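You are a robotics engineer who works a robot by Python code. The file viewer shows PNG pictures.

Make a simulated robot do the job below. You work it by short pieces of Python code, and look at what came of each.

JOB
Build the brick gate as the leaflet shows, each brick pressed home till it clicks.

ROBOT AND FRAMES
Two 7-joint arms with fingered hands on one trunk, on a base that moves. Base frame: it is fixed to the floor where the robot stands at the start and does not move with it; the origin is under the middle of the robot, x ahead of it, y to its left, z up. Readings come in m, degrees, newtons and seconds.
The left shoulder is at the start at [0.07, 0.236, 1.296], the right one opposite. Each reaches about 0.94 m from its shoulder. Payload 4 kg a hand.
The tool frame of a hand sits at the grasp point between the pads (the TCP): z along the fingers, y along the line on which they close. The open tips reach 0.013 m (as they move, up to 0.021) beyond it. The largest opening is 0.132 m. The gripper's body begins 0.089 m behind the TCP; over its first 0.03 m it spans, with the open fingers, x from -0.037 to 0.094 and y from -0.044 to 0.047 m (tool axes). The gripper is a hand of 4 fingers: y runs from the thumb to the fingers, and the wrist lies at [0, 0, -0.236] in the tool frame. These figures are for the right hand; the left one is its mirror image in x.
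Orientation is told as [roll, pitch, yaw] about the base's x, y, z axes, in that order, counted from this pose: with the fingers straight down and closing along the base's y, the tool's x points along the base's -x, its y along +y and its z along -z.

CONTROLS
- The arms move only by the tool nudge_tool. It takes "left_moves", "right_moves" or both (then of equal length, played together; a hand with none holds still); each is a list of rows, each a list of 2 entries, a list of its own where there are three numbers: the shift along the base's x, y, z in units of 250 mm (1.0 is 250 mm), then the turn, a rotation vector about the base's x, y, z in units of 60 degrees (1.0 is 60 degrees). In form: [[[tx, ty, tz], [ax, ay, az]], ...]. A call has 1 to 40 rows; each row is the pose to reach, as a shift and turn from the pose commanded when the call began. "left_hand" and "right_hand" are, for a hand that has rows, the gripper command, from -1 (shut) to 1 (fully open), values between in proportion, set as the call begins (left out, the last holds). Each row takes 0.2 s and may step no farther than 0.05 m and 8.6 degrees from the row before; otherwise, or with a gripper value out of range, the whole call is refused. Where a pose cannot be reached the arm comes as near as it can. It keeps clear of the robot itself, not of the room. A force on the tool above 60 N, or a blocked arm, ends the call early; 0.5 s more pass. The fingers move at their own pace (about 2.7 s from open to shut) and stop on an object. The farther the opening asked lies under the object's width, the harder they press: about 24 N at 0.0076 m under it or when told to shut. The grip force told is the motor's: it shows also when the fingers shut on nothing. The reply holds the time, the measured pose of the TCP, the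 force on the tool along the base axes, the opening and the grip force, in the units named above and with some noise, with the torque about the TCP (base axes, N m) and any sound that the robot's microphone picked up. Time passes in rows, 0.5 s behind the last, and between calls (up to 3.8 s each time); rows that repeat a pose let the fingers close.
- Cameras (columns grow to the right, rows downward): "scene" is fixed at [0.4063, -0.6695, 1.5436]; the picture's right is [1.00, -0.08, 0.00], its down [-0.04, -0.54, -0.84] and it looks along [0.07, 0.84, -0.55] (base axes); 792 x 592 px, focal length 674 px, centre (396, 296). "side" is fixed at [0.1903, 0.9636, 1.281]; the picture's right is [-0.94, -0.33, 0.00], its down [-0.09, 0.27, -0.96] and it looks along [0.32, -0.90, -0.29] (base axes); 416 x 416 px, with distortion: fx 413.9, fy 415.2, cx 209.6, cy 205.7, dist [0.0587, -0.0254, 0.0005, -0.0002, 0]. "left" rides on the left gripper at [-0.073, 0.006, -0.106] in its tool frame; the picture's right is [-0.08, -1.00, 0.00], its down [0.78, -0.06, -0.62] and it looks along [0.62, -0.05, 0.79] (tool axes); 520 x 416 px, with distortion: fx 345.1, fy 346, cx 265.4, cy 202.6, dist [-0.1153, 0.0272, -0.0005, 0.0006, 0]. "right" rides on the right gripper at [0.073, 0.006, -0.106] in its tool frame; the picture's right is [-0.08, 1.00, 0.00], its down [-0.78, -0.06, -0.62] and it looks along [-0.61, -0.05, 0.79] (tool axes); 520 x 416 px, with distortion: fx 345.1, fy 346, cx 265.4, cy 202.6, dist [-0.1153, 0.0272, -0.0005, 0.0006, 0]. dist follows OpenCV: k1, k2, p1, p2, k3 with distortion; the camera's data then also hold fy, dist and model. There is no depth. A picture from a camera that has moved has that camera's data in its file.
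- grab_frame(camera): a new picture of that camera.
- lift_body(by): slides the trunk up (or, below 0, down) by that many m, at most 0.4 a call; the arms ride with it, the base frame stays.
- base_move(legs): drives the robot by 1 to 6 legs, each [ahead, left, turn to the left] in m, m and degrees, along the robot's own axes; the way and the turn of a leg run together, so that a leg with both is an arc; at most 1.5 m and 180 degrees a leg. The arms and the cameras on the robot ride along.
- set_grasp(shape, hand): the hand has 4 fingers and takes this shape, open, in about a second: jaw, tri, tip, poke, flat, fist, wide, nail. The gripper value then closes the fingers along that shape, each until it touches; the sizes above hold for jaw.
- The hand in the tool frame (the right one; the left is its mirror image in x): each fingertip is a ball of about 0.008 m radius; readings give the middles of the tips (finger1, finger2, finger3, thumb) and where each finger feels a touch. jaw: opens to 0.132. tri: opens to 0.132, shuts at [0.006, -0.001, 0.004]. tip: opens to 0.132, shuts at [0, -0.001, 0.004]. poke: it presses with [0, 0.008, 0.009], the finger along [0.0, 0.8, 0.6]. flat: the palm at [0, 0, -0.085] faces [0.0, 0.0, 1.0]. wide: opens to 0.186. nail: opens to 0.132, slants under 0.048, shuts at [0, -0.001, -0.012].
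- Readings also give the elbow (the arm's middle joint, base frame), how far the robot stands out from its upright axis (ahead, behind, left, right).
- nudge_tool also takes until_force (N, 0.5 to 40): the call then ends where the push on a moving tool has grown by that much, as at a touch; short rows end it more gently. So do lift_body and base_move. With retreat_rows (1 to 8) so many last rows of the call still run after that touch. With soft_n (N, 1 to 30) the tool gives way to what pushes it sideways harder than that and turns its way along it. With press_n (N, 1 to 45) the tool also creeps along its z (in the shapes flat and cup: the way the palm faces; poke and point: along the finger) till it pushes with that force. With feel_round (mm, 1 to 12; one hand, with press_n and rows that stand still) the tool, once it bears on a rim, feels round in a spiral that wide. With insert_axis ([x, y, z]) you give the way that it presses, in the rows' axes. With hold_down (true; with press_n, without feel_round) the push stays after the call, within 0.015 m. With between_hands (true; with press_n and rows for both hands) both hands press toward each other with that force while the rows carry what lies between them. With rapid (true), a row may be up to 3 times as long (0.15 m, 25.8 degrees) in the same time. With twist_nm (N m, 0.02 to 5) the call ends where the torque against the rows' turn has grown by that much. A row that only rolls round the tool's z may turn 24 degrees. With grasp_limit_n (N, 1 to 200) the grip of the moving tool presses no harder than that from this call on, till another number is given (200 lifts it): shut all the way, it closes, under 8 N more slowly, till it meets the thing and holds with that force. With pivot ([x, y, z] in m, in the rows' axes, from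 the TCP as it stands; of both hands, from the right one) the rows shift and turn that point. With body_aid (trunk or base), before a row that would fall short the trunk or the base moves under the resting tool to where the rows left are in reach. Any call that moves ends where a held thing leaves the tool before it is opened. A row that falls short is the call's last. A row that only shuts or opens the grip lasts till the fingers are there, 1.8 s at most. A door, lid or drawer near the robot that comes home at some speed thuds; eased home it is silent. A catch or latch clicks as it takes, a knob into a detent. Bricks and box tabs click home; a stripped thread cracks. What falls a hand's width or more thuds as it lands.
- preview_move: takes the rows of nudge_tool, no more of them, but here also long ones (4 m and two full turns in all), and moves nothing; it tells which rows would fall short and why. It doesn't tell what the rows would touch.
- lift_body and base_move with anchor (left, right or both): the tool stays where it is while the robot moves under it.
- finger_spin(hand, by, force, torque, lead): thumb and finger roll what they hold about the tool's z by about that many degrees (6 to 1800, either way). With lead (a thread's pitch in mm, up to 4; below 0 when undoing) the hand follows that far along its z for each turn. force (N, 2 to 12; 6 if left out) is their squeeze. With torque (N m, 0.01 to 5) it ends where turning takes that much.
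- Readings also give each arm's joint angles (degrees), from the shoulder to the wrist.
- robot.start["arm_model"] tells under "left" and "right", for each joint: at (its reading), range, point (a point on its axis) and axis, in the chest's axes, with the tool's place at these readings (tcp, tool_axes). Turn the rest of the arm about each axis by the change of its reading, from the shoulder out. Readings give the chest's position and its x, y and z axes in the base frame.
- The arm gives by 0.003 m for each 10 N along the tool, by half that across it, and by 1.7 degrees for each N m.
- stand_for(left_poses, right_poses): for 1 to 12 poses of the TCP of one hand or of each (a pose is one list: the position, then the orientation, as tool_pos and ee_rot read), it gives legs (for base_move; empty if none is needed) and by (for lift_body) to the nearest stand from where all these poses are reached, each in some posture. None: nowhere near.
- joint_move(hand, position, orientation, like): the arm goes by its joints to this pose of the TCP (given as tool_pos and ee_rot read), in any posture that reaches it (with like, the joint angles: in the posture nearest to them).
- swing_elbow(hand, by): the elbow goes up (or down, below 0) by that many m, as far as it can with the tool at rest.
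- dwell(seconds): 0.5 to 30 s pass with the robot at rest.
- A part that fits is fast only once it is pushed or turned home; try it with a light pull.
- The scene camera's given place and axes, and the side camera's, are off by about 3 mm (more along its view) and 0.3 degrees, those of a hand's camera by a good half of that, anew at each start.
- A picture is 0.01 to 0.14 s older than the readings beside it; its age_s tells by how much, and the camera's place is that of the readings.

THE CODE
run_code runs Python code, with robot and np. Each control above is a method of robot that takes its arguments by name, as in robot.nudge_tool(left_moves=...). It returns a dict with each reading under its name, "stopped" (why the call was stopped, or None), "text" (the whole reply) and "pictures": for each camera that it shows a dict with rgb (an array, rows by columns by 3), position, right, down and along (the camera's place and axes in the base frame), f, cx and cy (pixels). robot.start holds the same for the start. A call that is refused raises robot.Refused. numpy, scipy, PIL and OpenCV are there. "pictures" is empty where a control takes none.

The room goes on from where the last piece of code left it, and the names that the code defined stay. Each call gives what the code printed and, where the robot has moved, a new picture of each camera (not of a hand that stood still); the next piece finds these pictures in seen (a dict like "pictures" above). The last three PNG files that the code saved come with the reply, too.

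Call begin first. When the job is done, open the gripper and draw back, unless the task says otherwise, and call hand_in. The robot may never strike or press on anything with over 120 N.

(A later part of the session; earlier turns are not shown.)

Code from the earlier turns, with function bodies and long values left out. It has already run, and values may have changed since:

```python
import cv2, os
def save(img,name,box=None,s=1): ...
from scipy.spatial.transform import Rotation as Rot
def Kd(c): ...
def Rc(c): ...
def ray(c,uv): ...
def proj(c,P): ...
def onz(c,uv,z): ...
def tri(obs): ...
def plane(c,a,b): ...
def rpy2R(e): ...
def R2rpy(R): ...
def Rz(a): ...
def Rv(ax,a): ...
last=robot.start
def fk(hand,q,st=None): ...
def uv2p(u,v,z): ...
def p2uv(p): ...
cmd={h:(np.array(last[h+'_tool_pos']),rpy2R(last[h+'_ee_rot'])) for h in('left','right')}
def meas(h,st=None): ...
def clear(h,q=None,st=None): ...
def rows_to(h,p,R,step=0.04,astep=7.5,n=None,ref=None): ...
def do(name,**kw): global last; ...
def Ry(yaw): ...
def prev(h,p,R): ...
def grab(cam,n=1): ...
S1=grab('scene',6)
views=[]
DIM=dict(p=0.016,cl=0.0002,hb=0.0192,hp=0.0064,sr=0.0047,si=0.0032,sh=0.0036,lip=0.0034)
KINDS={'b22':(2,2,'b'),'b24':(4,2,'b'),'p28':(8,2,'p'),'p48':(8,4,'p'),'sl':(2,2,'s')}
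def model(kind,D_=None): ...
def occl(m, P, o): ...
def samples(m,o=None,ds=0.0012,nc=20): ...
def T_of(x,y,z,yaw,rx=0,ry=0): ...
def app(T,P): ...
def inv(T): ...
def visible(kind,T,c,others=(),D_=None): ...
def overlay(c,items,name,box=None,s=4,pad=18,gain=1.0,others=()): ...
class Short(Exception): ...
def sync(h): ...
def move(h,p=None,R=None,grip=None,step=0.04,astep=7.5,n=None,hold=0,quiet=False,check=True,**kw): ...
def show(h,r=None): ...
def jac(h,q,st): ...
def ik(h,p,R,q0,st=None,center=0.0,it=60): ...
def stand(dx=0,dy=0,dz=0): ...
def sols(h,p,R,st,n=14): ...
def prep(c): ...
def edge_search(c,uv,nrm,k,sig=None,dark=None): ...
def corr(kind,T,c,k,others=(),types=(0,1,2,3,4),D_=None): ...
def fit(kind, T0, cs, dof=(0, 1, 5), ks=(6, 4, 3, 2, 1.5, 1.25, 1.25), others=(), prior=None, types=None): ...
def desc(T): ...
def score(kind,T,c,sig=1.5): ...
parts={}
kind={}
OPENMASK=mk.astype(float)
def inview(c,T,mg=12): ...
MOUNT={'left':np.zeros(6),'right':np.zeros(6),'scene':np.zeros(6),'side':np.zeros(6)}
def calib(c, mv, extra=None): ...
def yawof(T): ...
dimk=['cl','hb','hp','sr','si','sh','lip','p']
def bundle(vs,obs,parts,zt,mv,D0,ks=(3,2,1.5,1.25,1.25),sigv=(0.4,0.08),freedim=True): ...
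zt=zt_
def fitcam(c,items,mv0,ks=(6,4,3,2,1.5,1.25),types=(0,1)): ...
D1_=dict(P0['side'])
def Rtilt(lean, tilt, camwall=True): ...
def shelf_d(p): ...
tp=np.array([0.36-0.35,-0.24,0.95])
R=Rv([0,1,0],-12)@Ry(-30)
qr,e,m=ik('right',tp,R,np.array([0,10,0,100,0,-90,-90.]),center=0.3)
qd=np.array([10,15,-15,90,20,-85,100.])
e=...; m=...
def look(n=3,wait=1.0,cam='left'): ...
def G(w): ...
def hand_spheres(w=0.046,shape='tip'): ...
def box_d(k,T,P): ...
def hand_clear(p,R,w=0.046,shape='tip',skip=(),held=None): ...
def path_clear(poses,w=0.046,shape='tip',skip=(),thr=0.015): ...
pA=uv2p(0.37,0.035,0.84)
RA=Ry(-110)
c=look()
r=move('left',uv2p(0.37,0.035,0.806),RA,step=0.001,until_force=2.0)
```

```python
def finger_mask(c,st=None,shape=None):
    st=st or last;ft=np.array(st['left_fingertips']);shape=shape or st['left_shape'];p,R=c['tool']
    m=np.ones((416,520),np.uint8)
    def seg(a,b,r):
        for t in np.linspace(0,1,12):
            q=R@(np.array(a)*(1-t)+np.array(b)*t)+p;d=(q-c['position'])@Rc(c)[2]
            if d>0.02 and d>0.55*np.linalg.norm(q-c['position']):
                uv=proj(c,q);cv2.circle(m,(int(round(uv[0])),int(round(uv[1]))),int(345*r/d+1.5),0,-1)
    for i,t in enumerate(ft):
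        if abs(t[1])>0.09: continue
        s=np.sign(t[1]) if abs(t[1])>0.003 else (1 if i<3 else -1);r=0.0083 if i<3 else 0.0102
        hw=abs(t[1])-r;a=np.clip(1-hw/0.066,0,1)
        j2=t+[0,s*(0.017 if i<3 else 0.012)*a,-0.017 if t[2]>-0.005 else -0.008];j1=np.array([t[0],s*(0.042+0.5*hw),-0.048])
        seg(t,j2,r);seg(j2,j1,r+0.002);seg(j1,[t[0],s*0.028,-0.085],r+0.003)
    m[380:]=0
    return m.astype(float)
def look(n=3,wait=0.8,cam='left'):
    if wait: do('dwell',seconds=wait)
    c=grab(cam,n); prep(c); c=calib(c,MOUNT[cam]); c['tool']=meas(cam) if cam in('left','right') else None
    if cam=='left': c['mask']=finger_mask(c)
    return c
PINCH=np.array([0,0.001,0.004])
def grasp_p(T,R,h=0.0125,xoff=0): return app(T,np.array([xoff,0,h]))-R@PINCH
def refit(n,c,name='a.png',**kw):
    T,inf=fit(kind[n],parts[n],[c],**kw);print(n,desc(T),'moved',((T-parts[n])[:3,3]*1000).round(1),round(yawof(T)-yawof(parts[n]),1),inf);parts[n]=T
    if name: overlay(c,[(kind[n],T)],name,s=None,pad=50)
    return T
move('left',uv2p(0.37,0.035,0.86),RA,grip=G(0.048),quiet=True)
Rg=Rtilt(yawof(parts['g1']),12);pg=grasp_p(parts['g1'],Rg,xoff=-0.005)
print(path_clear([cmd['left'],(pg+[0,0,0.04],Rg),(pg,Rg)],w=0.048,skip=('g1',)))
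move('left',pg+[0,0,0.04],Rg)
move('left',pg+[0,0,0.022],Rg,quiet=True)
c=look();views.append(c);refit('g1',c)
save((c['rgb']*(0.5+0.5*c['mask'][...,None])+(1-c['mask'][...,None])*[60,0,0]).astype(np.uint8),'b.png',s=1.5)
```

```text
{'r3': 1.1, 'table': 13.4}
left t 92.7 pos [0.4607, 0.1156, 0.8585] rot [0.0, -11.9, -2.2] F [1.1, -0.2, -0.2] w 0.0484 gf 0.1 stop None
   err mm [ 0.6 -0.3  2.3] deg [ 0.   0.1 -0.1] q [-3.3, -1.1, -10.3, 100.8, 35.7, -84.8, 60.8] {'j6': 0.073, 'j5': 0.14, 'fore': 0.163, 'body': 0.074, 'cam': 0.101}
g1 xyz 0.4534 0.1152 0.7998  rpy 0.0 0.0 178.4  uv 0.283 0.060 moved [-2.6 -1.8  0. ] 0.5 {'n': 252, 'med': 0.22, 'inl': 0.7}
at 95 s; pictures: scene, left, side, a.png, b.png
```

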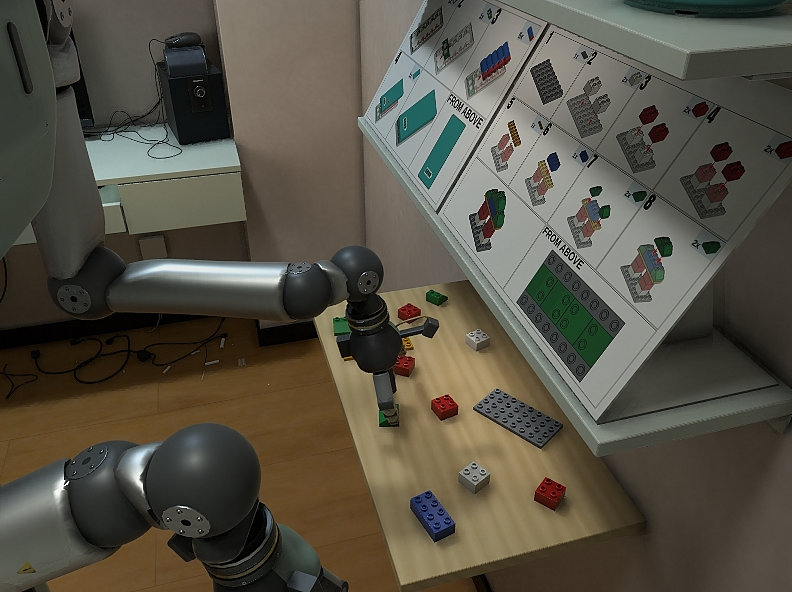

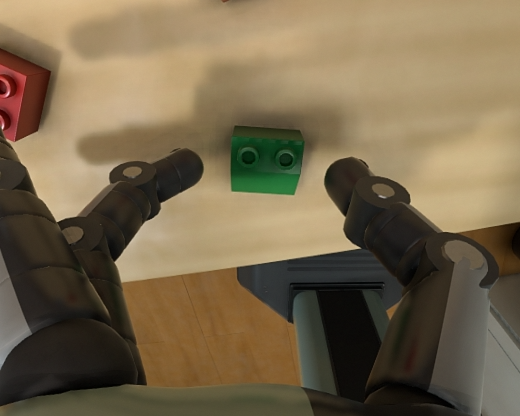

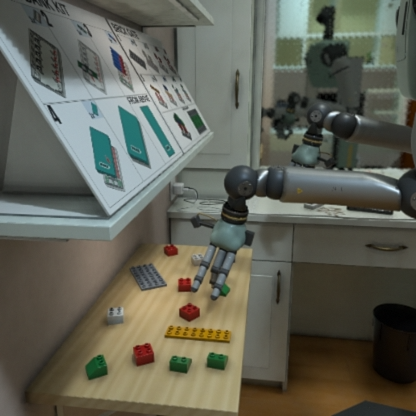

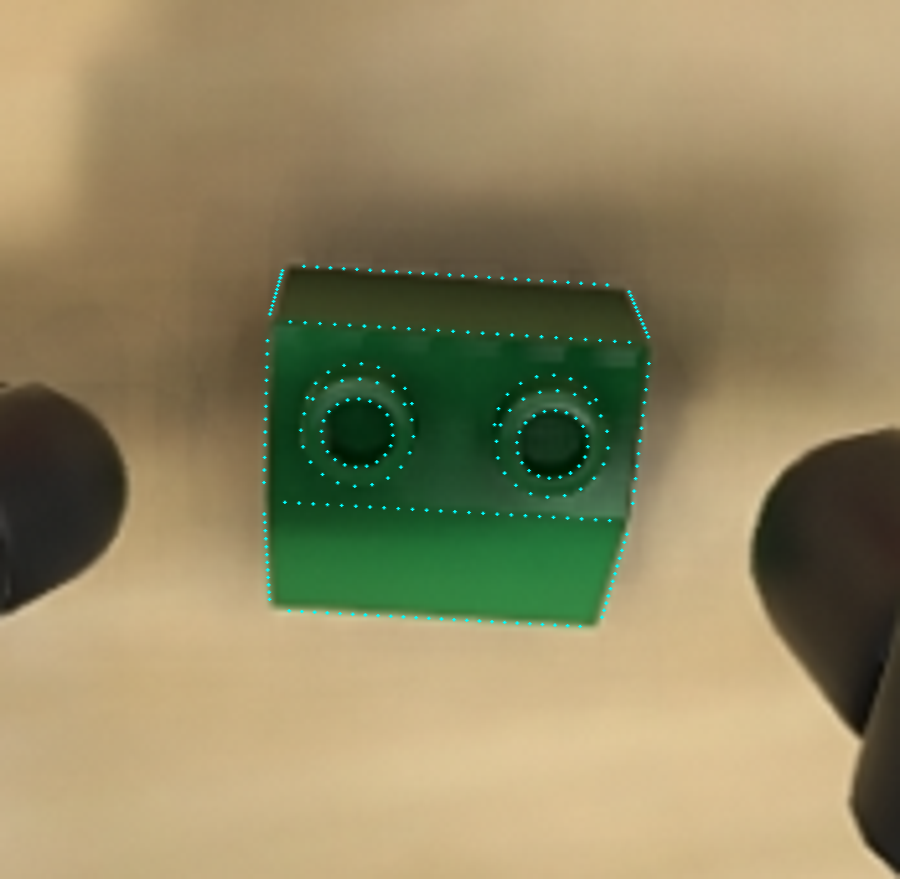

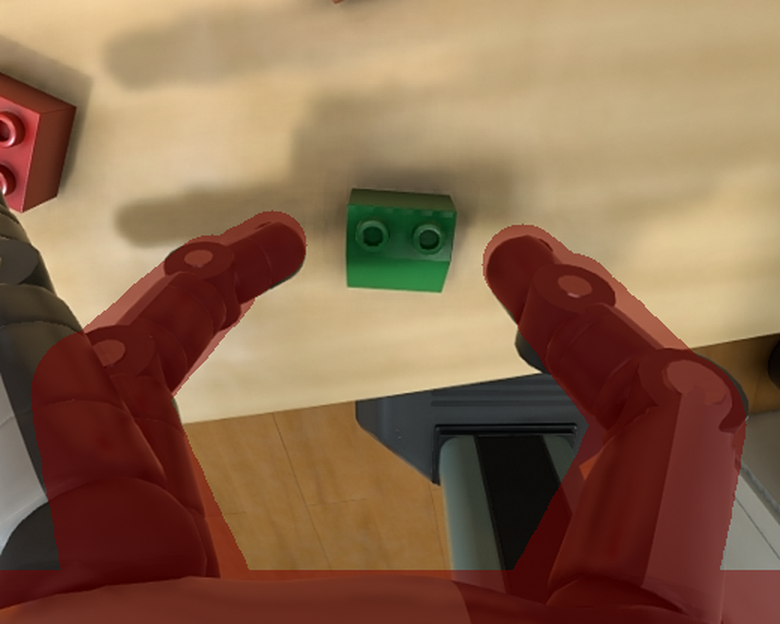

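```python
newv=[views[-2],views[-1]];views[-2]['mask']=views[-1]['mask']
move('left',pg+[0,0,0.06],Rg,grip=1,quiet=True)
for p_,R_ in ((uv2p(0.33,0.09,0.88),Rtilt(200,25)),(uv2p(0.36,0.04,0.875),Ry(-78.6)),(uv2p(0.22,0.04,0.875),Ry(-78.6)),(uv2p(0.30,0.04,0.875),Ry(-168)),(uv2p(0.12,0.04,0.875),Ry(-168))):
    pc=path_clear([cmd['left'],(p_,R_)],w=0.132);print(pc)
    move('left',p_,R_,quiet=True);c=look();c['mask']=c['mask']*OPENMASK;views.append(c);newv.append(c);print(clear('left'))
save(np.vstack([np.hstack([v['rgb'] for v in newv[1:4]]),np.hstack([v['rgb'] for v in newv[4:7]])]),'a.png')
```

```text
{}
{'j6': 0.099, 'j5': 0.161, 'fore': 0.185, 'body': 0.085, 'cam': 0.068}
{}
{'j6': 0.049, 'j5': 0.116, 'fore': 0.141, 'body': 0.051, 'cam': 0.126}
{}
{'j6': 0.051, 'j5': 0.111, 'fore': 0.134, 'body': 0.054, 'cam': 0.128}
{}
{'j6': 0.049, 'j5': 0.098, 'fore': 0.123, 'body': 0.052, 'cam': 0.186}
{}
{'j6': 0.048, 'j5': 0.091, 'fore': 0.112, 'body': 0.051, 'cam': 0.185}
at 111 s; pictures: scene, left, side, a.png
```

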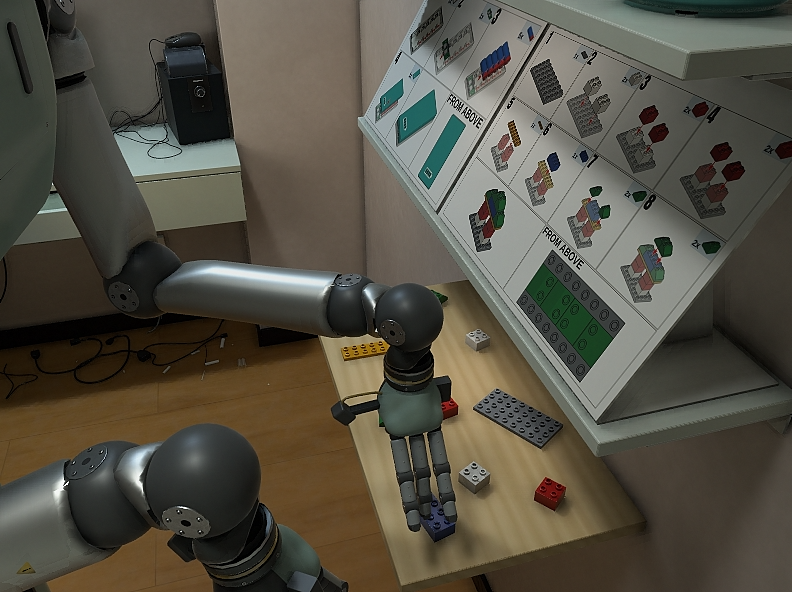

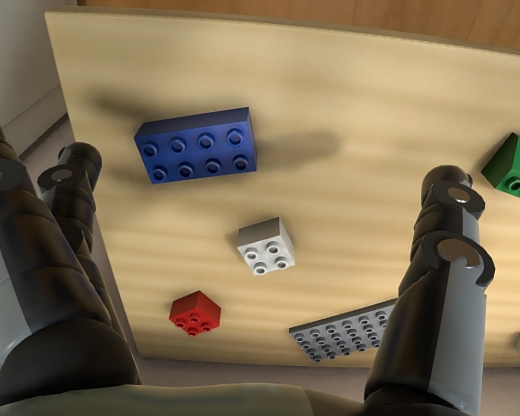

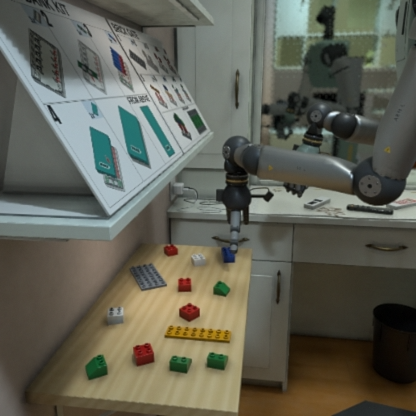

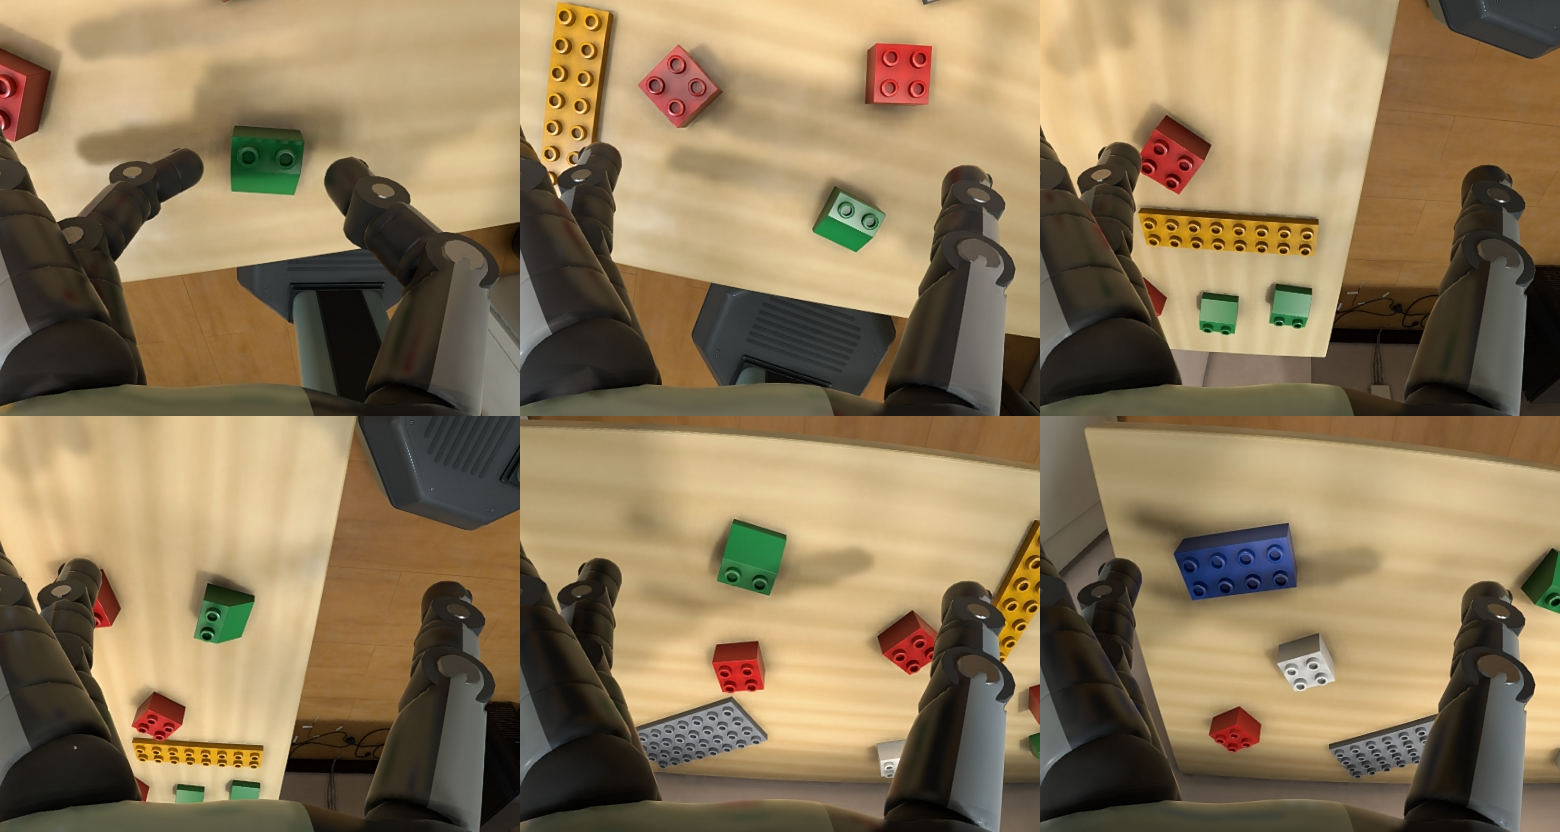

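```python
vs=[v for i,v in enumerate(views) if i!=4]
obs={}
for i,v in enumerate(vs):
    c=calib(v,MOUNT['left'])
    for n in parts:
        if inview(c,parts[n],20) and np.linalg.norm(parts[n][:3,3]-c['position'])<0.34:
            T,inf=fit(kind[n],parts[n],[c],ks=(6,4,3,2,1.5,1.25))
            d=((T-parts[n])[:2,3]*1000).round(1)
            if inf['inl']>0.6 and np.abs(d).max()<5: obs[n,i]=T
            print(i,n,d,inf['inl'],end=' | ')
    print()
def bundle(vs,obs,parts,zt,mv,D0,ks=(3,2,1.5,1.25,1.25),sigv=(0.4,0.08),freedim=True):
    names=sorted({n for n,i in obs});nv=len(vs)
    x=np.r_[mv,zt*1000,[D0[k]*1000 for k in dimk],np.concatenate([[parts[n][0,3]*1000,parts[n][1,3]*1000,yawof(parts[n])] for n in names]),np.zeros(6*nv)]
    o1=7+len(dimk);o2=o1+3*len(names);x0=x.copy()
    def unpack(x):
        D_=dict(D0);D_.update({k:x[7+j]/1000 for j,k in enumerate(dimk)})
        return D_,{n:T_of(x[o1+3*j]/1000,x[o1+3*j+1]/1000,x[6]/1000,x[o1+3*j+2]) for j,n in enumerate(names)},[calib(c,x[:6],x[o2+6*i:o2+6*i+6]) for i,c in enumerate(vs)]
    for c in vs: prep(c);calib(c,mv)
    for it,k in enumerate(ks):
        D_,Ts,cs=unpack(x)
        C={(n,i):corr(kind[n],obs[n,i] if it==0 else Ts[n],cs[i],1.5 if it==0 else k,D_=D_) for n,i in obs}
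        def res(x):
            D_,Ts,cs=unpack(x);Ps={kk:samples(model(kk,D_))[0] for kk in KINDS};o=[]
            for (n,i),(ix,q,nn,w) in C.items():
                if len(ix): o.append(((proj(cs[i],app(Ts[n],Ps[kind[n]][ix]))-q)*nn).sum(1)*w)
            o.append(x[:6]/np.r_[[2]*3,[0.25]*3]);o.append((x[o2:].reshape(-1,6)/np.r_[[sigv[0]]*3,[sigv[1]]*3]).ravel())
            o.append((x[7:o1]-x0[7:o1])/(np.array([1,1,1,1,1,1,1,0.2]) if freedim else 0.001))
            return np.concatenate(o)
        r0=res(x);npri=6+6*nv+len(dimk);J=np.stack([(res(x+1e-3*np.eye(len(x))[j])-r0)/1e-3 for j in range(len(x))],1)
        for _ in range(6):
            r0=res(x);W=1/np.sqrt(1+(r0/(0.3 if it else 1.5))**2)*0.6;W[-npri:]=1
            x=x-np.linalg.lstsq(J*W[:,None],r0*W,rcond=None)[0]
        print(k,'med',np.median(np.abs(res(x))).round(3),'mount',x[:6].round(2),'zt',x[6].round(1),dict(zip(dimk,x[7:o1].round(2).tolist())))
    print('per view (base axes)');
    for i,c in enumerate(vs): print((Rc(c).T@x[o2+6*i:o2+6*i+3]).round(2),x[o2+6*i+3:o2+6*i+6].round(2))
    return x[:6],x[6]/1000,*unpack(x)
mv,zt_,D2,Ts,cs=bundle(vs,obs,parts,zt,MOUNT['left'],DIM,ks=(3,2,1.5))
```

```text
0 r3 [-0.3 -0.2] 0.93 | 0 yel [-0.3 -0.2] 0.96 | 0 r4 [-0.1 -0.2] 0.94 | 
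1 r3 [-1.   0.4] 0.84 | 1 yel [-0.7  0.2] 0.88 | 1 r4 [-1.2 -0.3] 0.87 | 1 g3 [-0.7 -0.2] 0.83 | 1 g4 [-0.4  0.1] 0.88 | 
2 r3 [0.1 0.2] 0.9 | 2 yel [ 0.3 -0.2] 0.84 | 2 g3 [-0.  -0.5] 0.88 | 2 g4 [ 0.2 -0.5] 0.84 | 
3 g1 [2.8 1.6] 0.88 | 3 r2 [ 0.4 -0.2] 0.92 | 3 r3 [0.2 0. ] 0.97 | 3 yel [0.1 0.2] 0.98 | 
4 g1 [2.8 2.6] 0.94 | 4 r3 [0.1 0.9] 0.97 | 4 yel [0.2 1. ] 0.95 | 
5 g1 [2.3 1.5] 0.96 | 5 r2 [-0.3 -0.4] 0.88 | 5 r3 [-0.2 -0.5] 0.93 | 5 yel [-0.3 -0.6] 0.89 | 
6 r3 [-3.2 -1.4] 0.72 | 6 yel [-2.5 -1.7] 0.78 | 6 r4 [-3.5 -2.8] 0.73 | 6 g3 [-2.5 -2.7] 0.68 | 6 g4 [-2.4 -2. ] 0.9 | 
7 g1 [-0. -0.] 0.7 | 
8 g1 [ 2.9 -0.8] 0.85 | 8 r2 [ 0.3 -2.5] 0.88 | 8 r3 [ 0.3 -2.6] 0.83 | 
9 r3 [-2.3 -1.4] 0.85 | 9 yel [ 3.2 -0.4] 0.84 | 9 g3 [-2.1 -1.4] 0.74 | 9 g4 [-2.1 -1.4] 0.77 | 
10 g1 [0.5 0.5] 0.96 | 10 r3 [-1.9 -1.1] 0.93 | 
11 g1 [1.3 1.2] 0.83 | 11 r2 [-1.5 -0.7] 0.88 | 11 r3 [-1.3 -0.8] 0.96 | 
12 blue [-1.8 -2.4] 0.73 | 12 w1 [-2.  -2.5] 0.89 | 12 r1 [-2.7 -2.3] 0.86 | 
3 med 0.12 mount [ 1.06 -0.17 -3.55 -0.05 -0.11 -0.03] zt 799.6 {'cl': 0.55, 'hb': 18.72, 'hp': 5.94, 'sr': 4.58, 'si': 2.93, 'sh': 4.3, 'lip': 6.77, 'p': 15.95}
2 med 0.117 mount [ 0.93 -0.33 -3.36 -0.08 -0.09 -0.06] zt 799.6 {'cl': 0.54, 'hb': 18.7, 'hp': 5.96, 'sr': 4.56, 'si': 2.92, 'sh': 4.2, 'lip': 6.8, 'p': 15.93}
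1.5 med 0.113 mount [ 0.93 -0.33 -3.36 -0.08 -0.09 -0.06] zt 799.5 {'cl': 0.55, 'hb': 18.7, 'hp': 5.98, 'sr': 4.58, 'si': 2.93, 'sh': 4.21, 'lip': 6.82, 'p': 15.93}
per view (base axes)
[ 0.35 -0.13 -0.23] [-0.02  0.04 -0.02]
[0.17 0.11 0.3 ] [-0.06  0.04 -0.  ]
[-0.47  0.43  0.31] [0.02 0.06 0.08]
[-0.49  0.03 -0.39] [0.1  0.01 0.01]
[-0.05 -0.66 -0.3 ] [-0.02 -0.1  -0.04]
[ 0.07 -0.    0.01] [-0.01  0.   -0.  ]
[ 0.37 -0.21  0.62] [-0.07 -0.06  0.  ]
[ 0.81 -0.2  -0.14] [0.09 0.03 0.  ]
[-0.68  0.23 -0.22] [-0.07 -0.08  0.01]
[0.2  0.3  0.07] [ 0.02 -0.03 -0.03]
[-0.22 -0.02 -0.21] [ 0.03  0.06 -0.01]
[-0.07  0.13 -0.01] [ 0.    0.02 -0.02]
[-0.    0.    0.19] [-0.01 -0.   -0.  ]
at 111 s; pictures: none, as the robot has not moved
```

```python
MOUNT['left']=mv.copy();zt=zt_;DIM.update(D2);DIM.update(hb=0.0189,hp=0.0061,cl=0.0005,p=0.01594)
dd=np.mean([Ts[n][:3,3]-parts[n][:3,3] for n in Ts if n!='g1'],0);print(dd)
for n in parts:
    if n in Ts: parts[n]=Ts[n]
    else: parts[n][:3,3]+=dd
MOUNT['scene']=fitcam(S1,[(kind[n],parts[n]) for n in parts],MOUNT['scene'],ks=(3,2,1.5,1.25))
MOUNT['side']=fitcam(D1_,[(kind[n],parts[n]) for n in parts],MOUNT['side'],ks=(3,2,1.5,1.25))
def goto(p,R,**kw):
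    # long turns in pieces about z
    return move('left',p,R,**kw)
Rg=Rtilt(yawof(parts['g1']),18);pg=grasp_p(parts['g1'],Rg,xoff=-0.005)
move('left',uv2p(0.22,0.04,0.88),Ry(-85),grip=G(0.048),quiet=True)
print(path_clear([cmd['left'],(pg+[0,0,0.04],Rg),(pg,Rg)],w=0.048,skip=('g1',)))
move('left',pg+[0,0,0.04],Rg,quiet=True)
move('left',pg+[0,0,0.02],Rg,quiet=True)
c=look();refit('g1',c,name=None)
pg=grasp_p(parts['g1'],Rg,xoff=-0.005)
move('left',pg,Rg,step=0.005,until_force=4)
r=move('left',grip=-1,hold=6);print(r['text'])
```

```text
[-0.0006 -0.0017 -0.0002]
[-0.1271 -0.1962  2.6453 -0.0282 -0.1762 -0.2604] 0.1740105428227311
[ 3.3625  8.6353  9.7971  0.2463 -0.0183  0.0206] 0.21738662703185407
{'r3': 3.5, 'table': 10.7}
g1 xyz 0.4560 0.1162 0.7995  rpy 0.0 0.0 177.6  uv 0.283 0.062 moved [1.4 0.5 0. ] -0.0 {'n': 248, 'med': 0.13, 'inl': 0.92}
left t 120.2 pos [0.4601, 0.1171, 0.8179] rot [0.3, -18.1, -2.5] F [-0.3, -0.2, 0.7] w 0.0489 gf 0.0 stop None
   err mm [0.3 2.  2.1] deg [ 0.3 -0.1 -0. ] q [-8.2, -10.0, -0.1, 97.9, 23.8, -69.7, 59.6] {'j6': 0.109, 'j5': 0.17, 'fore': 0.193, 'body': 0.116, 'cam': 0.137}
left t 122.6 pos [0.4601, 0.1171, 0.8181] rot [0.3, -18.1, -2.5] F [-0.1, -0.2, 0.1] w 0.0281 gf 23.8 stop None
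   err mm [0.3 2.  2.3] deg [ 0.3 -0.1 -0. ] q [-8.2, -10.0, -0.1, 97.9, 23.8, -69.7, 59.6] {'j6': 0.109, 'j5': 0.17, 'fore': 0.193, 'body': 0.116, 'cam': 0.137}
time_s: 122.6
left_tool_pos: [0.4601, 0.1171, 0.8181]
left_ee_rot: [0.3, -18.1, -2.5]
left_force: [-0.1, -0.2, 0.1]
left_mean force: [0.13, 0.03, -0.19]
left_wrist_torque: [-0.01, -0.01, -0.02]
left_gripper_width: 0.0281
left_gripper_force: 23.8
left_shape: tip
left_fingertips: [[-0.0228, 0.0796, 0.0037], [0.0001, 0.0212, 0.0039], [0.0226, 0.0868, 0.0], [-0.0005, -0.021, 0.0024]]
left_touch: [-, [-0.0006, 0.0171, 0.0038], -, [-0.0003, -0.0152, 0.0028]]
left_joint angles: [-8.2, -10.0, -0.1, 97.9, 23.8, -69.7, 59.6]
left_elbow: [0.0343, 0.0787, 1.0822]
right_tool_pos: [0.3478, -0.3336, 0.9502]
right_ee_rot: [6.2, -10.2, -30.1]
right_force: [-1.3, 0.4, -0.7]
right_mean force: [-0.07, 0.01, -0.2]
right_wrist_torque: [0.0, -0.03, 0.03]
right_gripper_width: 0.0203
right_gripper_force: 0.1
right_shape: jaw
right_fingertips: [[0.0238, 0.0178, 0.0052], [0.0006, 0.0175, 0.0052], [-0.0231, 0.0179, 0.0051], [0.0001, -0.0191, 0.0027]]
right_joint angles: [-22.4, 12.0, -10.7, 132.8, 28.7, -97.7, -72.1]
right_elbow: [-0.039, -0.4001, 1.0994]
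left joints allow a turn about the tool's z of: [360.0, 0.0]
trunk travel left (down, up): [-0.904, 0.036]
robot x, y, heading: [-0.0147, -0.0963, 0.9]
stands out: [0.536, 0.288, 0.304, 0.366]
chest position: [-0.0123, -0.0984, 1.4252]
chest axes: [[0.9998, 0.0204, -0.0014], [-0.0204, 0.9998, 0.0004], [0.0014, -0.0004, 1.0]]
at 123 s; pictures: scene, left, side
```

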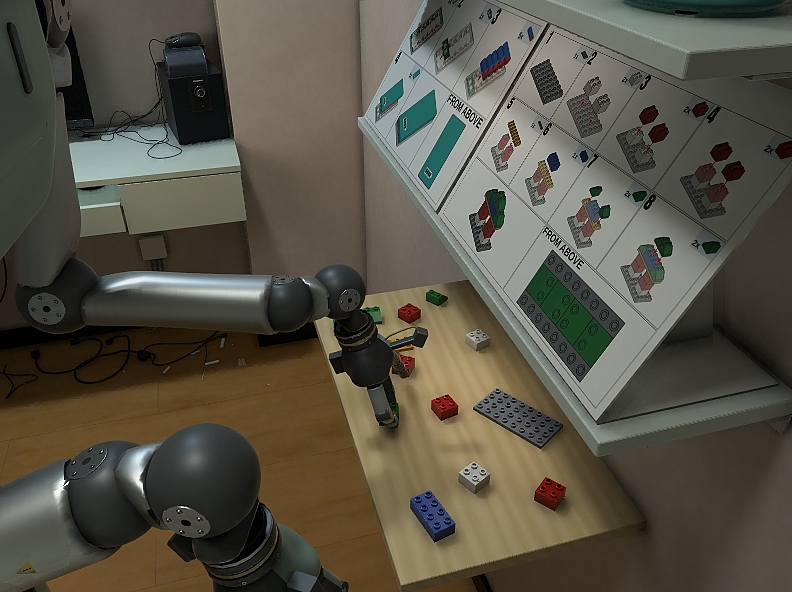

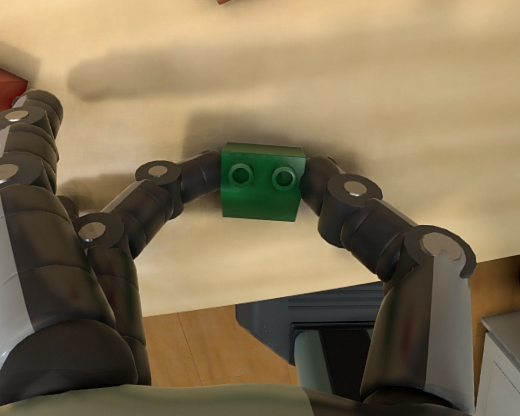

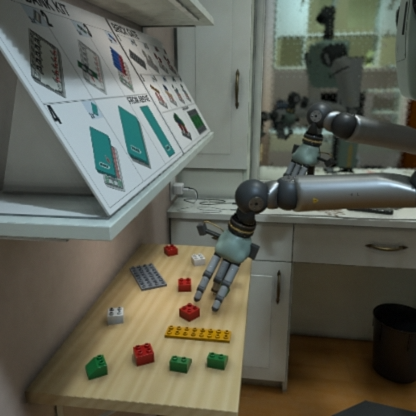

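```python
r=move('left',cmd['left'][0]+[0,0,0.035],step=0.008);print(r['left_fingertips'])
for i in range(2):
    r=do('dwell',seconds=1.0);print(r['left_fingertips'],r['left_gripper_width'],r['left_gripper_force'])
def scene_check(names=None,update=False,n=2):
    c=look(n,0,'scene')
    for nm in names or parts:
        T,inf=fit(kind[nm],parts[nm],[c],ks=(4,3,2,1.5,1.25),types=(0,1));print(nm,((T-parts[nm])[:2,3]*1000).round(1),round(yawof(T)-yawof(parts[nm]),1),inf['inl'],end=' | ')
        if update: parts[nm]=T
    print();return c
def Ttool(c):
    T=np.eye(4);T[:3,3],T[:3,:3]=c['tool'];return T
c=look(wait=0)
T0=parts['g1'].copy();T0[:3,3]+=[0,0,0.035]
T,inf=fit('sl',T0,[c],dof=range(6),ks=(8,6,4,3,2,1.5,1.25,1.25));print(desc(T),inf);overlay(c,[('sl',T)],'a.png',s=None,pad=40)
held=inv(Ttool(c))@T;print(held)
T,inf=fit('b22',parts['r3'],[look(2,0,'side')],ks=(3,2,1.5,1.25),types=(0,1));print(desc(T),desc(parts['r3']),inf)
```

```text
left t 124.1 pos [0.4605, 0.1179, 0.8517] rot [0.3, -18.1, -2.5] F [0.3, -0.8, -1.1] w 0.0281 gf 24.2 stop None
   err mm [0.7 2.8 0.9] deg [ 0.3 -0.1 -0. ] q [-8.3, -6.6, -4.4, 103.3, 28.5, -75.5, 59.8] {'j6': 0.099, 'j5': 0.164, 'fore': 0.188, 'body': 0.097, 'cam': 0.104}
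[[-0.0222, 0.0777, 0.0031], [0.0001, 0.0212, 0.0039], [0.0234, 0.0859, 0.0004], [-0.0005, -0.021, 0.0024]]
[[-0.0222, 0.0777, 0.0031], [0.0001, 0.0212, 0.0039], [0.0234, 0.0859, 0.0004], [-0.0005, -0.021, 0.0024]] 0.0281 24.0
[[-0.0222, 0.0777, 0.0031], [0.0001, 0.0212, 0.0039], [0.0234, 0.0859, 0.0004], [-0.0005, -0.021, 0.0024]] 0.0281 24.8
xyz 0.4555 0.1190 0.8326  rpy 0.9 -0.1 177.5  uv 0.286 0.062 {'n': 223, 'med': 0.13, 'inl': 0.97}
[[ 0.9502 -0.0055 -0.3116  0.0106]
 [ 0.0012 -0.9998  0.0211  0.0007]
 [-0.3117 -0.0204 -0.95    0.0164]
 [ 0.      0.      0.      1.    ]]
xyz 0.4874 0.2371 0.7995  rpy 0.0 0.0 65.0  uv 0.396 0.117 xyz 0.4875 0.2370 0.7995  rpy 0.0 0.0 65.3  uv 0.396 0.117 {'n': 147, 'med': 0.19, 'inl': 0.93}
at 126 s; pictures: scene, left, side, a.png
```

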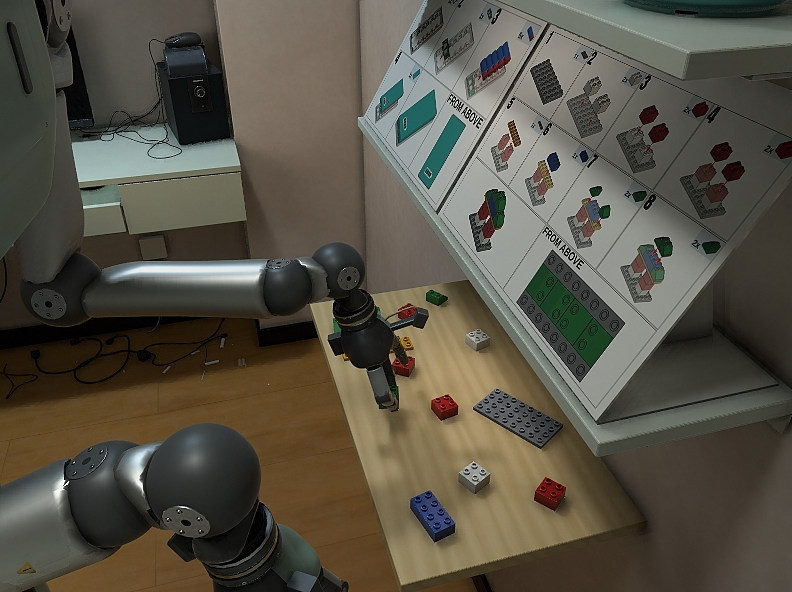

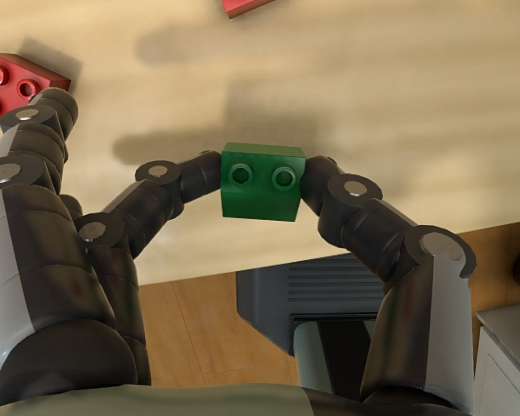

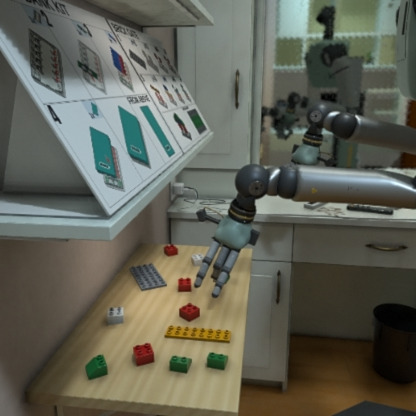

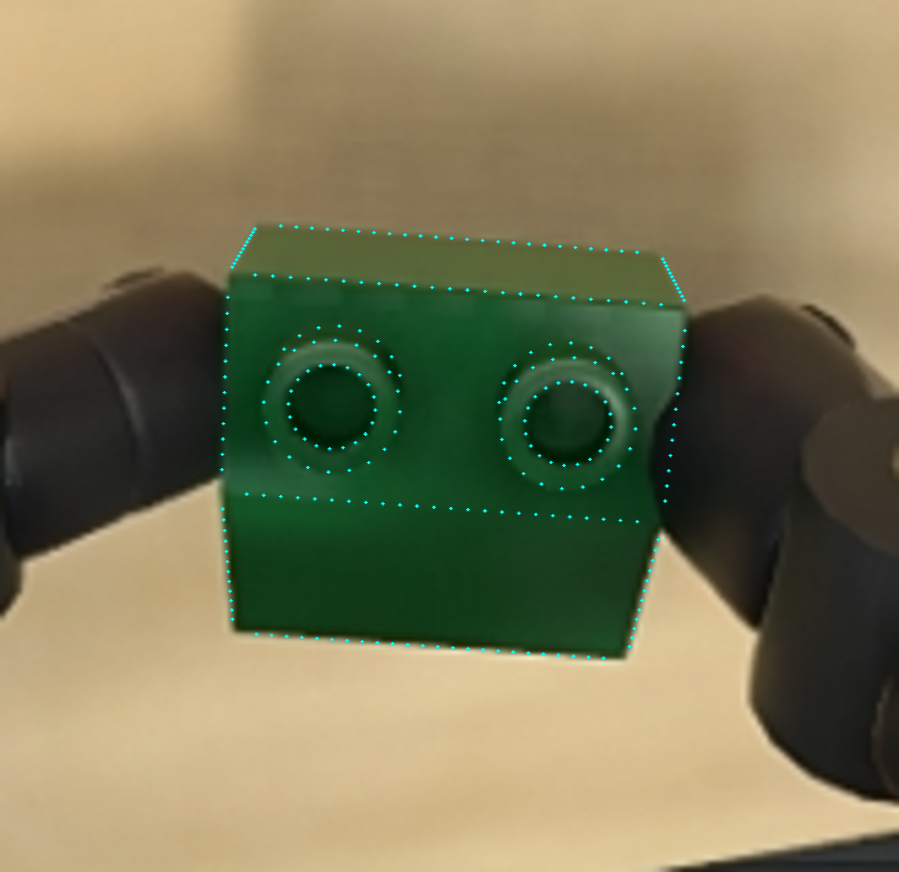

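```python
move('left',cmd['left'][0]-[0,0,0.02],step=0.008,quiet=True)
for lim in (12,6):
    r=move('left',grip=-1,hold=5,grasp_limit_n=lim,quiet=True);print(lim,r['left_fingertips'],r['left_gripper_width'],r['left_gripper_force'])
r=move('left',grip=G(0.027),hold=5,grasp_limit_n=200,quiet=True);print(r['left_fingertips'],r['left_gripper_width'],r['left_gripper_force'])
r=move('left',grip=G(0.0235),hold=5,quiet=True);print(r['left_fingertips'],r['left_gripper_width'],r['left_gripper_force'])
```

```text
12 [[-0.0222, 0.0777, 0.0031], [0.0004, 0.0211, 0.0054], [0.0234, 0.0859, 0.0004], [-0.0003, -0.0226, 0.0023]] 0.0276 12.3
6 [[-0.0222, 0.0777, 0.0031], [0.0, 0.0223, 0.0056], [0.0234, 0.0859, 0.0004], [-0.0006, -0.023, 0.004]] 0.027 5.8
[[-0.0228, 0.0957, -0.0073], [0.0, 0.0223, 0.0056], [0.0228, 0.0956, -0.0068], [-0.0006, -0.023, 0.004]] 0.0277 7.7
[[-0.0232, 0.0776, 0.0033], [0.0002, 0.0205, 0.005], [0.0231, 0.0784, 0.0039], [0.0002, -0.0212, 0.003]] 0.0282 13.6
at 133 s; pictures: scene, left, side
```

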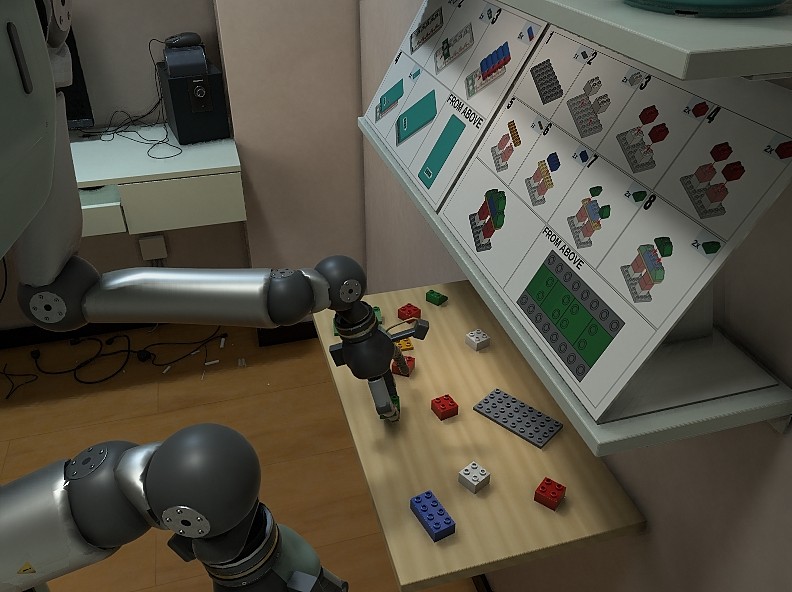

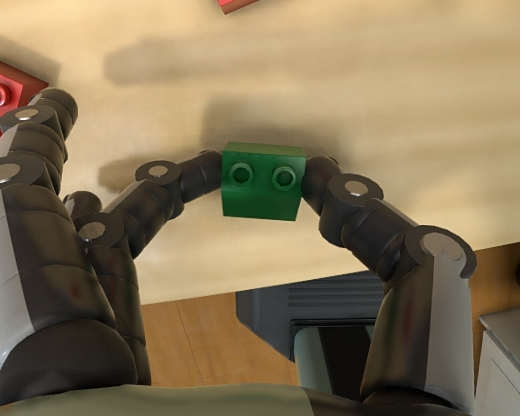

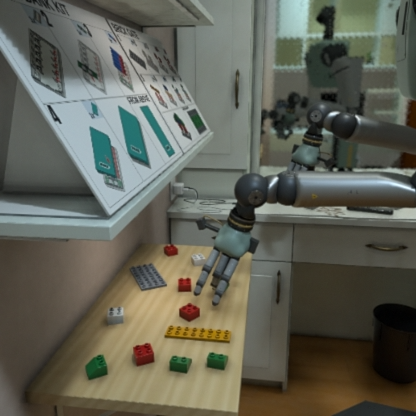

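```python
IDLE=['out']
def hand_spheres(w=0.046,shape='tip'):
    o=[]
    def seg(a,b,r,tag,n=5):
        for t in np.linspace(0,1,n): o.append((*(np.array(a)*(1-t)+np.array(b)*t),r,tag))
    hw=w/2
    def fin(x,tag):
        seg((x,0.028,-0.09),(x,0.042+0.5*hw,-0.048),0.011,2);seg((x,0.042+0.5*hw,-0.048),(x,0.024+hw,-0.012),0.010,2);seg((x,0.024+hw,-0.012),(x,0.008+hw,0.005),0.008,tag)
    fin(0,0)
    seg((0,-0.028,-0.09),(0,-0.04-0.5*hw,-0.048),0.012,2);seg((0,-0.04-0.5*hw,-0.048),(0,-0.02-hw,-0.015),0.011,2);seg((0,-0.02-hw,-0.015),(0,-0.009-hw,0.003),0.010,0)
    for x in(-0.023,0.023):
        if shape=='jaw': fin(x,0)
        else:
            for tp in ([(0.102,-0.011),(0.095,-0.0065)] if IDLE[0]=='out' else [(0.102,-0.011),(0.09,-0.003),(0.077,0.004)]): seg((x,0.028,-0.09),(x,*tp),0.0085,1,12)
    for x in(-0.015,0.015):
        for y in(-0.02,0.02): o.append((x,y,-0.112,0.027,3))
    o.append((0.048,0,-0.11,0.016,3));seg((-0.04,0.006,-0.112),(-0.078,0.006,-0.11),0.017,4,3)
    return np.array(o)
def settle(p=None,R=None,tol=0.0006,its=2,**kw):
    # servo the measured pose onto the wanted one
    p=cmd['left'][0].copy() if p is None else np.array(p);R=cmd['left'][1].copy() if R is None else R
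    for i in range(its):
        pm,Rm=meas('left')
        if np.linalg.norm(pm-p)<tol and np.linalg.norm(Rot.from_matrix(R@Rm.T).as_rotvec())<0.005: break
        sync('left');move('left',p,R,quiet=True,n=2,hold=1,check=False,**kw)
    cmd['left']=(p,R);return ((meas('left')[0]-p)*1000).round(1)
def tool_for(Tpart,held):
    T=Tpart@inv(held);return T[:3,3].copy(),T[:3,:3].copy()
def measure_held(n,held0,name='a.png',c=None,**kw):
    c=c or look();T,inf=fit(kind[n],Ttool(c)@held0,[c],dof=range(6),ks=(6,4,3,2,1.5,1.25,1.25),**kw);h=inv(Ttool(c))@T
    print('held',n,desc(T),inf,'in tool',(h[:3,3]*1000).round(1),'change',((h-held0)[:3,3]*1000).round(1),np.degrees(Rot.from_matrix(h[:3,:3]@held0[:3,:3].T).as_rotvec()).round(1))
    if name: overlay(c,[(kind[n],T)],name,s=None,pad=50)
    return h,c
r=move('left',grip=G(0.027),hold=5,quiet=True);print(r['left_fingertips'],r['left_gripper_force'])
move('left',cmd['left'][0]+[0,0,0.035],step=0.01,quiet=True)
held,c=measure_held('g1',held,None)
Tg=T_of(*uv2p(0.598,0.045,zt),101.4);pd,Rd=tool_for(Tg,held)
g1old=parts.pop('g1')
print(path_clear([cmd['left'],(pd+[0,0,0.05],Rd),(pd,Rd)],w=0.046))
prev('left',pd+[0,0,0.05],Rd)
```

```text
[[-0.0224, 0.0793, 0.0031], [0.0003, 0.023, 0.0045], [0.0229, 0.0803, 0.0028], [0.0007, -0.0234, 0.0029]] 0.0
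held g1 xyz 0.4560 0.1160 0.8494  rpy 1.1 0.7 177.5  uv 0.283 0.062 {'n': 224, 'med': 0.12, 'inl': 0.98} in tool [10.7  0.  16.4] change [ 0.1 -0.6  0. ] [ 0.1 -0.6 -0. ]
{'g3': 14.3, 'table': 11.9}
every row is in reach
at 136 s; pictures: scene, left, side
```

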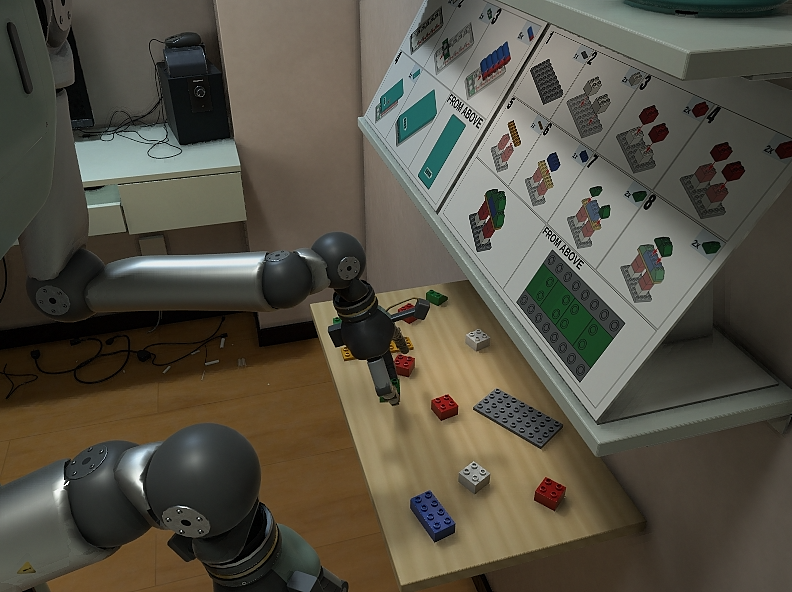

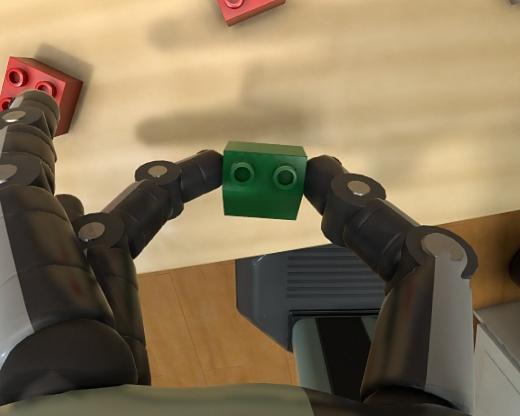

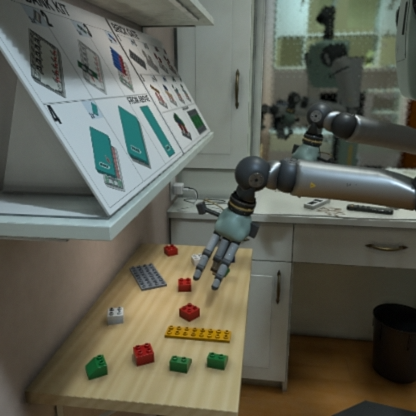

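```python
r=move('left',grip=-1,hold=5,quiet=True);print(r['left_fingertips'],r['left_gripper_force'])
held,c=measure_held('g1',held,None)
IDLE[0]='in'
for u,v,a in ((0.598,0.045,101.4),(0.598,0.04,116),(0.60,0.04,122),(0.595,0.04,126)):
    Tg=T_of(*uv2p(u,v,zt),a);pd,Rd=tool_for(Tg,held)
    print(u,v,a,path_clear([cmd['left'],(pd+[0,0,0.05],Rd),(pd,Rd)],w=0.046))
```

```text
[[-0.0231, 0.0779, 0.0029], [-0.0003, 0.0216, 0.0042], [0.0227, 0.0775, 0.0036], [-0.0004, -0.0227, 0.0032]] 24.0
held g1 xyz 0.4557 0.1161 0.8500  rpy 1.6 0.7 177.2  uv 0.283 0.062 {'n': 224, 'med': 0.12, 'inl': 0.99} in tool [10.6  0.1 15.8] change [-0.1  0.1 -0.7] [ 0.5 -0.   0.1]
0.598 0.045 101.4 {'g3': -6.2, 'table': 1.4}
0.598 0.04 116 {'g3': 12.5, 'table': 1.4}
0.6 0.04 122 {'table': 1.4}
0.595 0.04 126 {'g4': 14.0, 'table': 1.4}
at 139 s; pictures: scene, side
```

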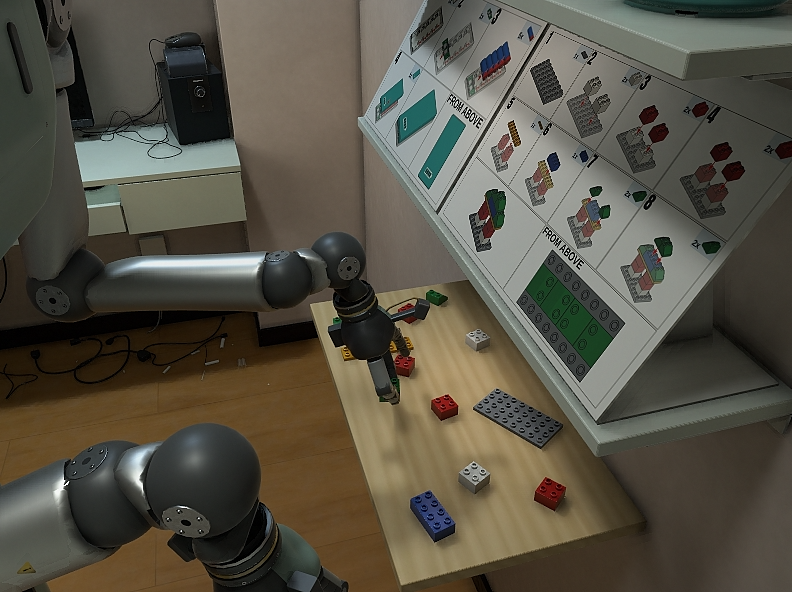

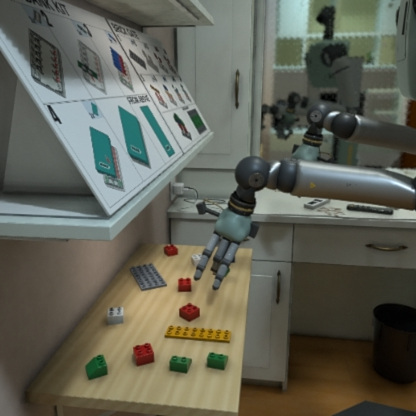

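```python
def set_down(n,Tg,held,hover=0.045,wopen=0.046,up=0.04):
    pd,Rd=tool_for(Tg,held)
    move('left',pd+[0,0,hover],Rd,step=0.03,quiet=True);print('hover',clear('left'),last['left_joint angles'])
    move('left',pd+[0,0,0.008],Rd,step=0.01,quiet=True);print(settle())
    r=move('left',pd-[0,0,0.003],Rd,step=0.0012,until_force=2.0,quiet=True)
    print('touch at',((meas('left')[0]-pd)*1000).round(1),r['left_force'],bool(r['stopped']))
    r=move('left',grip=G(wopen),hold=4,quiet=True);print(r['left_gripper_width'],r['left_force'])
    parts[n]=Tg.copy()
    move('left',cmd['left'][0]+[0,0,up],step=0.01,quiet=True)
    c=look();refit(n,c,name=None);return c
Tg=T_of(*uv2p(0.596,0.042,zt),116)
c=set_down('g1',Tg,held);show('left');print(clear('left'))
```

```text
hover {'j6': 0.075, 'j5': 0.078, 'fore': 0.103, 'body': 0.079, 'cam': 0.118} [-5.8, 56.6, 0.5, 77.9, -71.8, -13.9, 95.3]
[ 0.7 -0.7 -0.9]
touch at [ 1.2  2.2 -2.2] [-0.7, 0.0, 0.9] True
0.0464 [-0.9, -0.4, 0.0]
g1 xyz 0.3767 0.4187 0.7995  rpy 0.0 0.0 115.8  uv 0.596 0.044 moved [2.3 0.2 0. ] -0.2 {'n': 246, 'med': 0.12, 'inl': 0.93}
left t 153.6 pos [0.3773, 0.4131, 0.8581] rot [1.6, -17.3, -64.1] F [0.4, -0.5, 0.3] w 0.0464 gf 0.0 stop None
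{'j6': 0.072, 'j5': 0.073, 'fore': 0.098, 'body': 0.079, 'cam': 0.121}
at 154 s; pictures: scene, left, side
```

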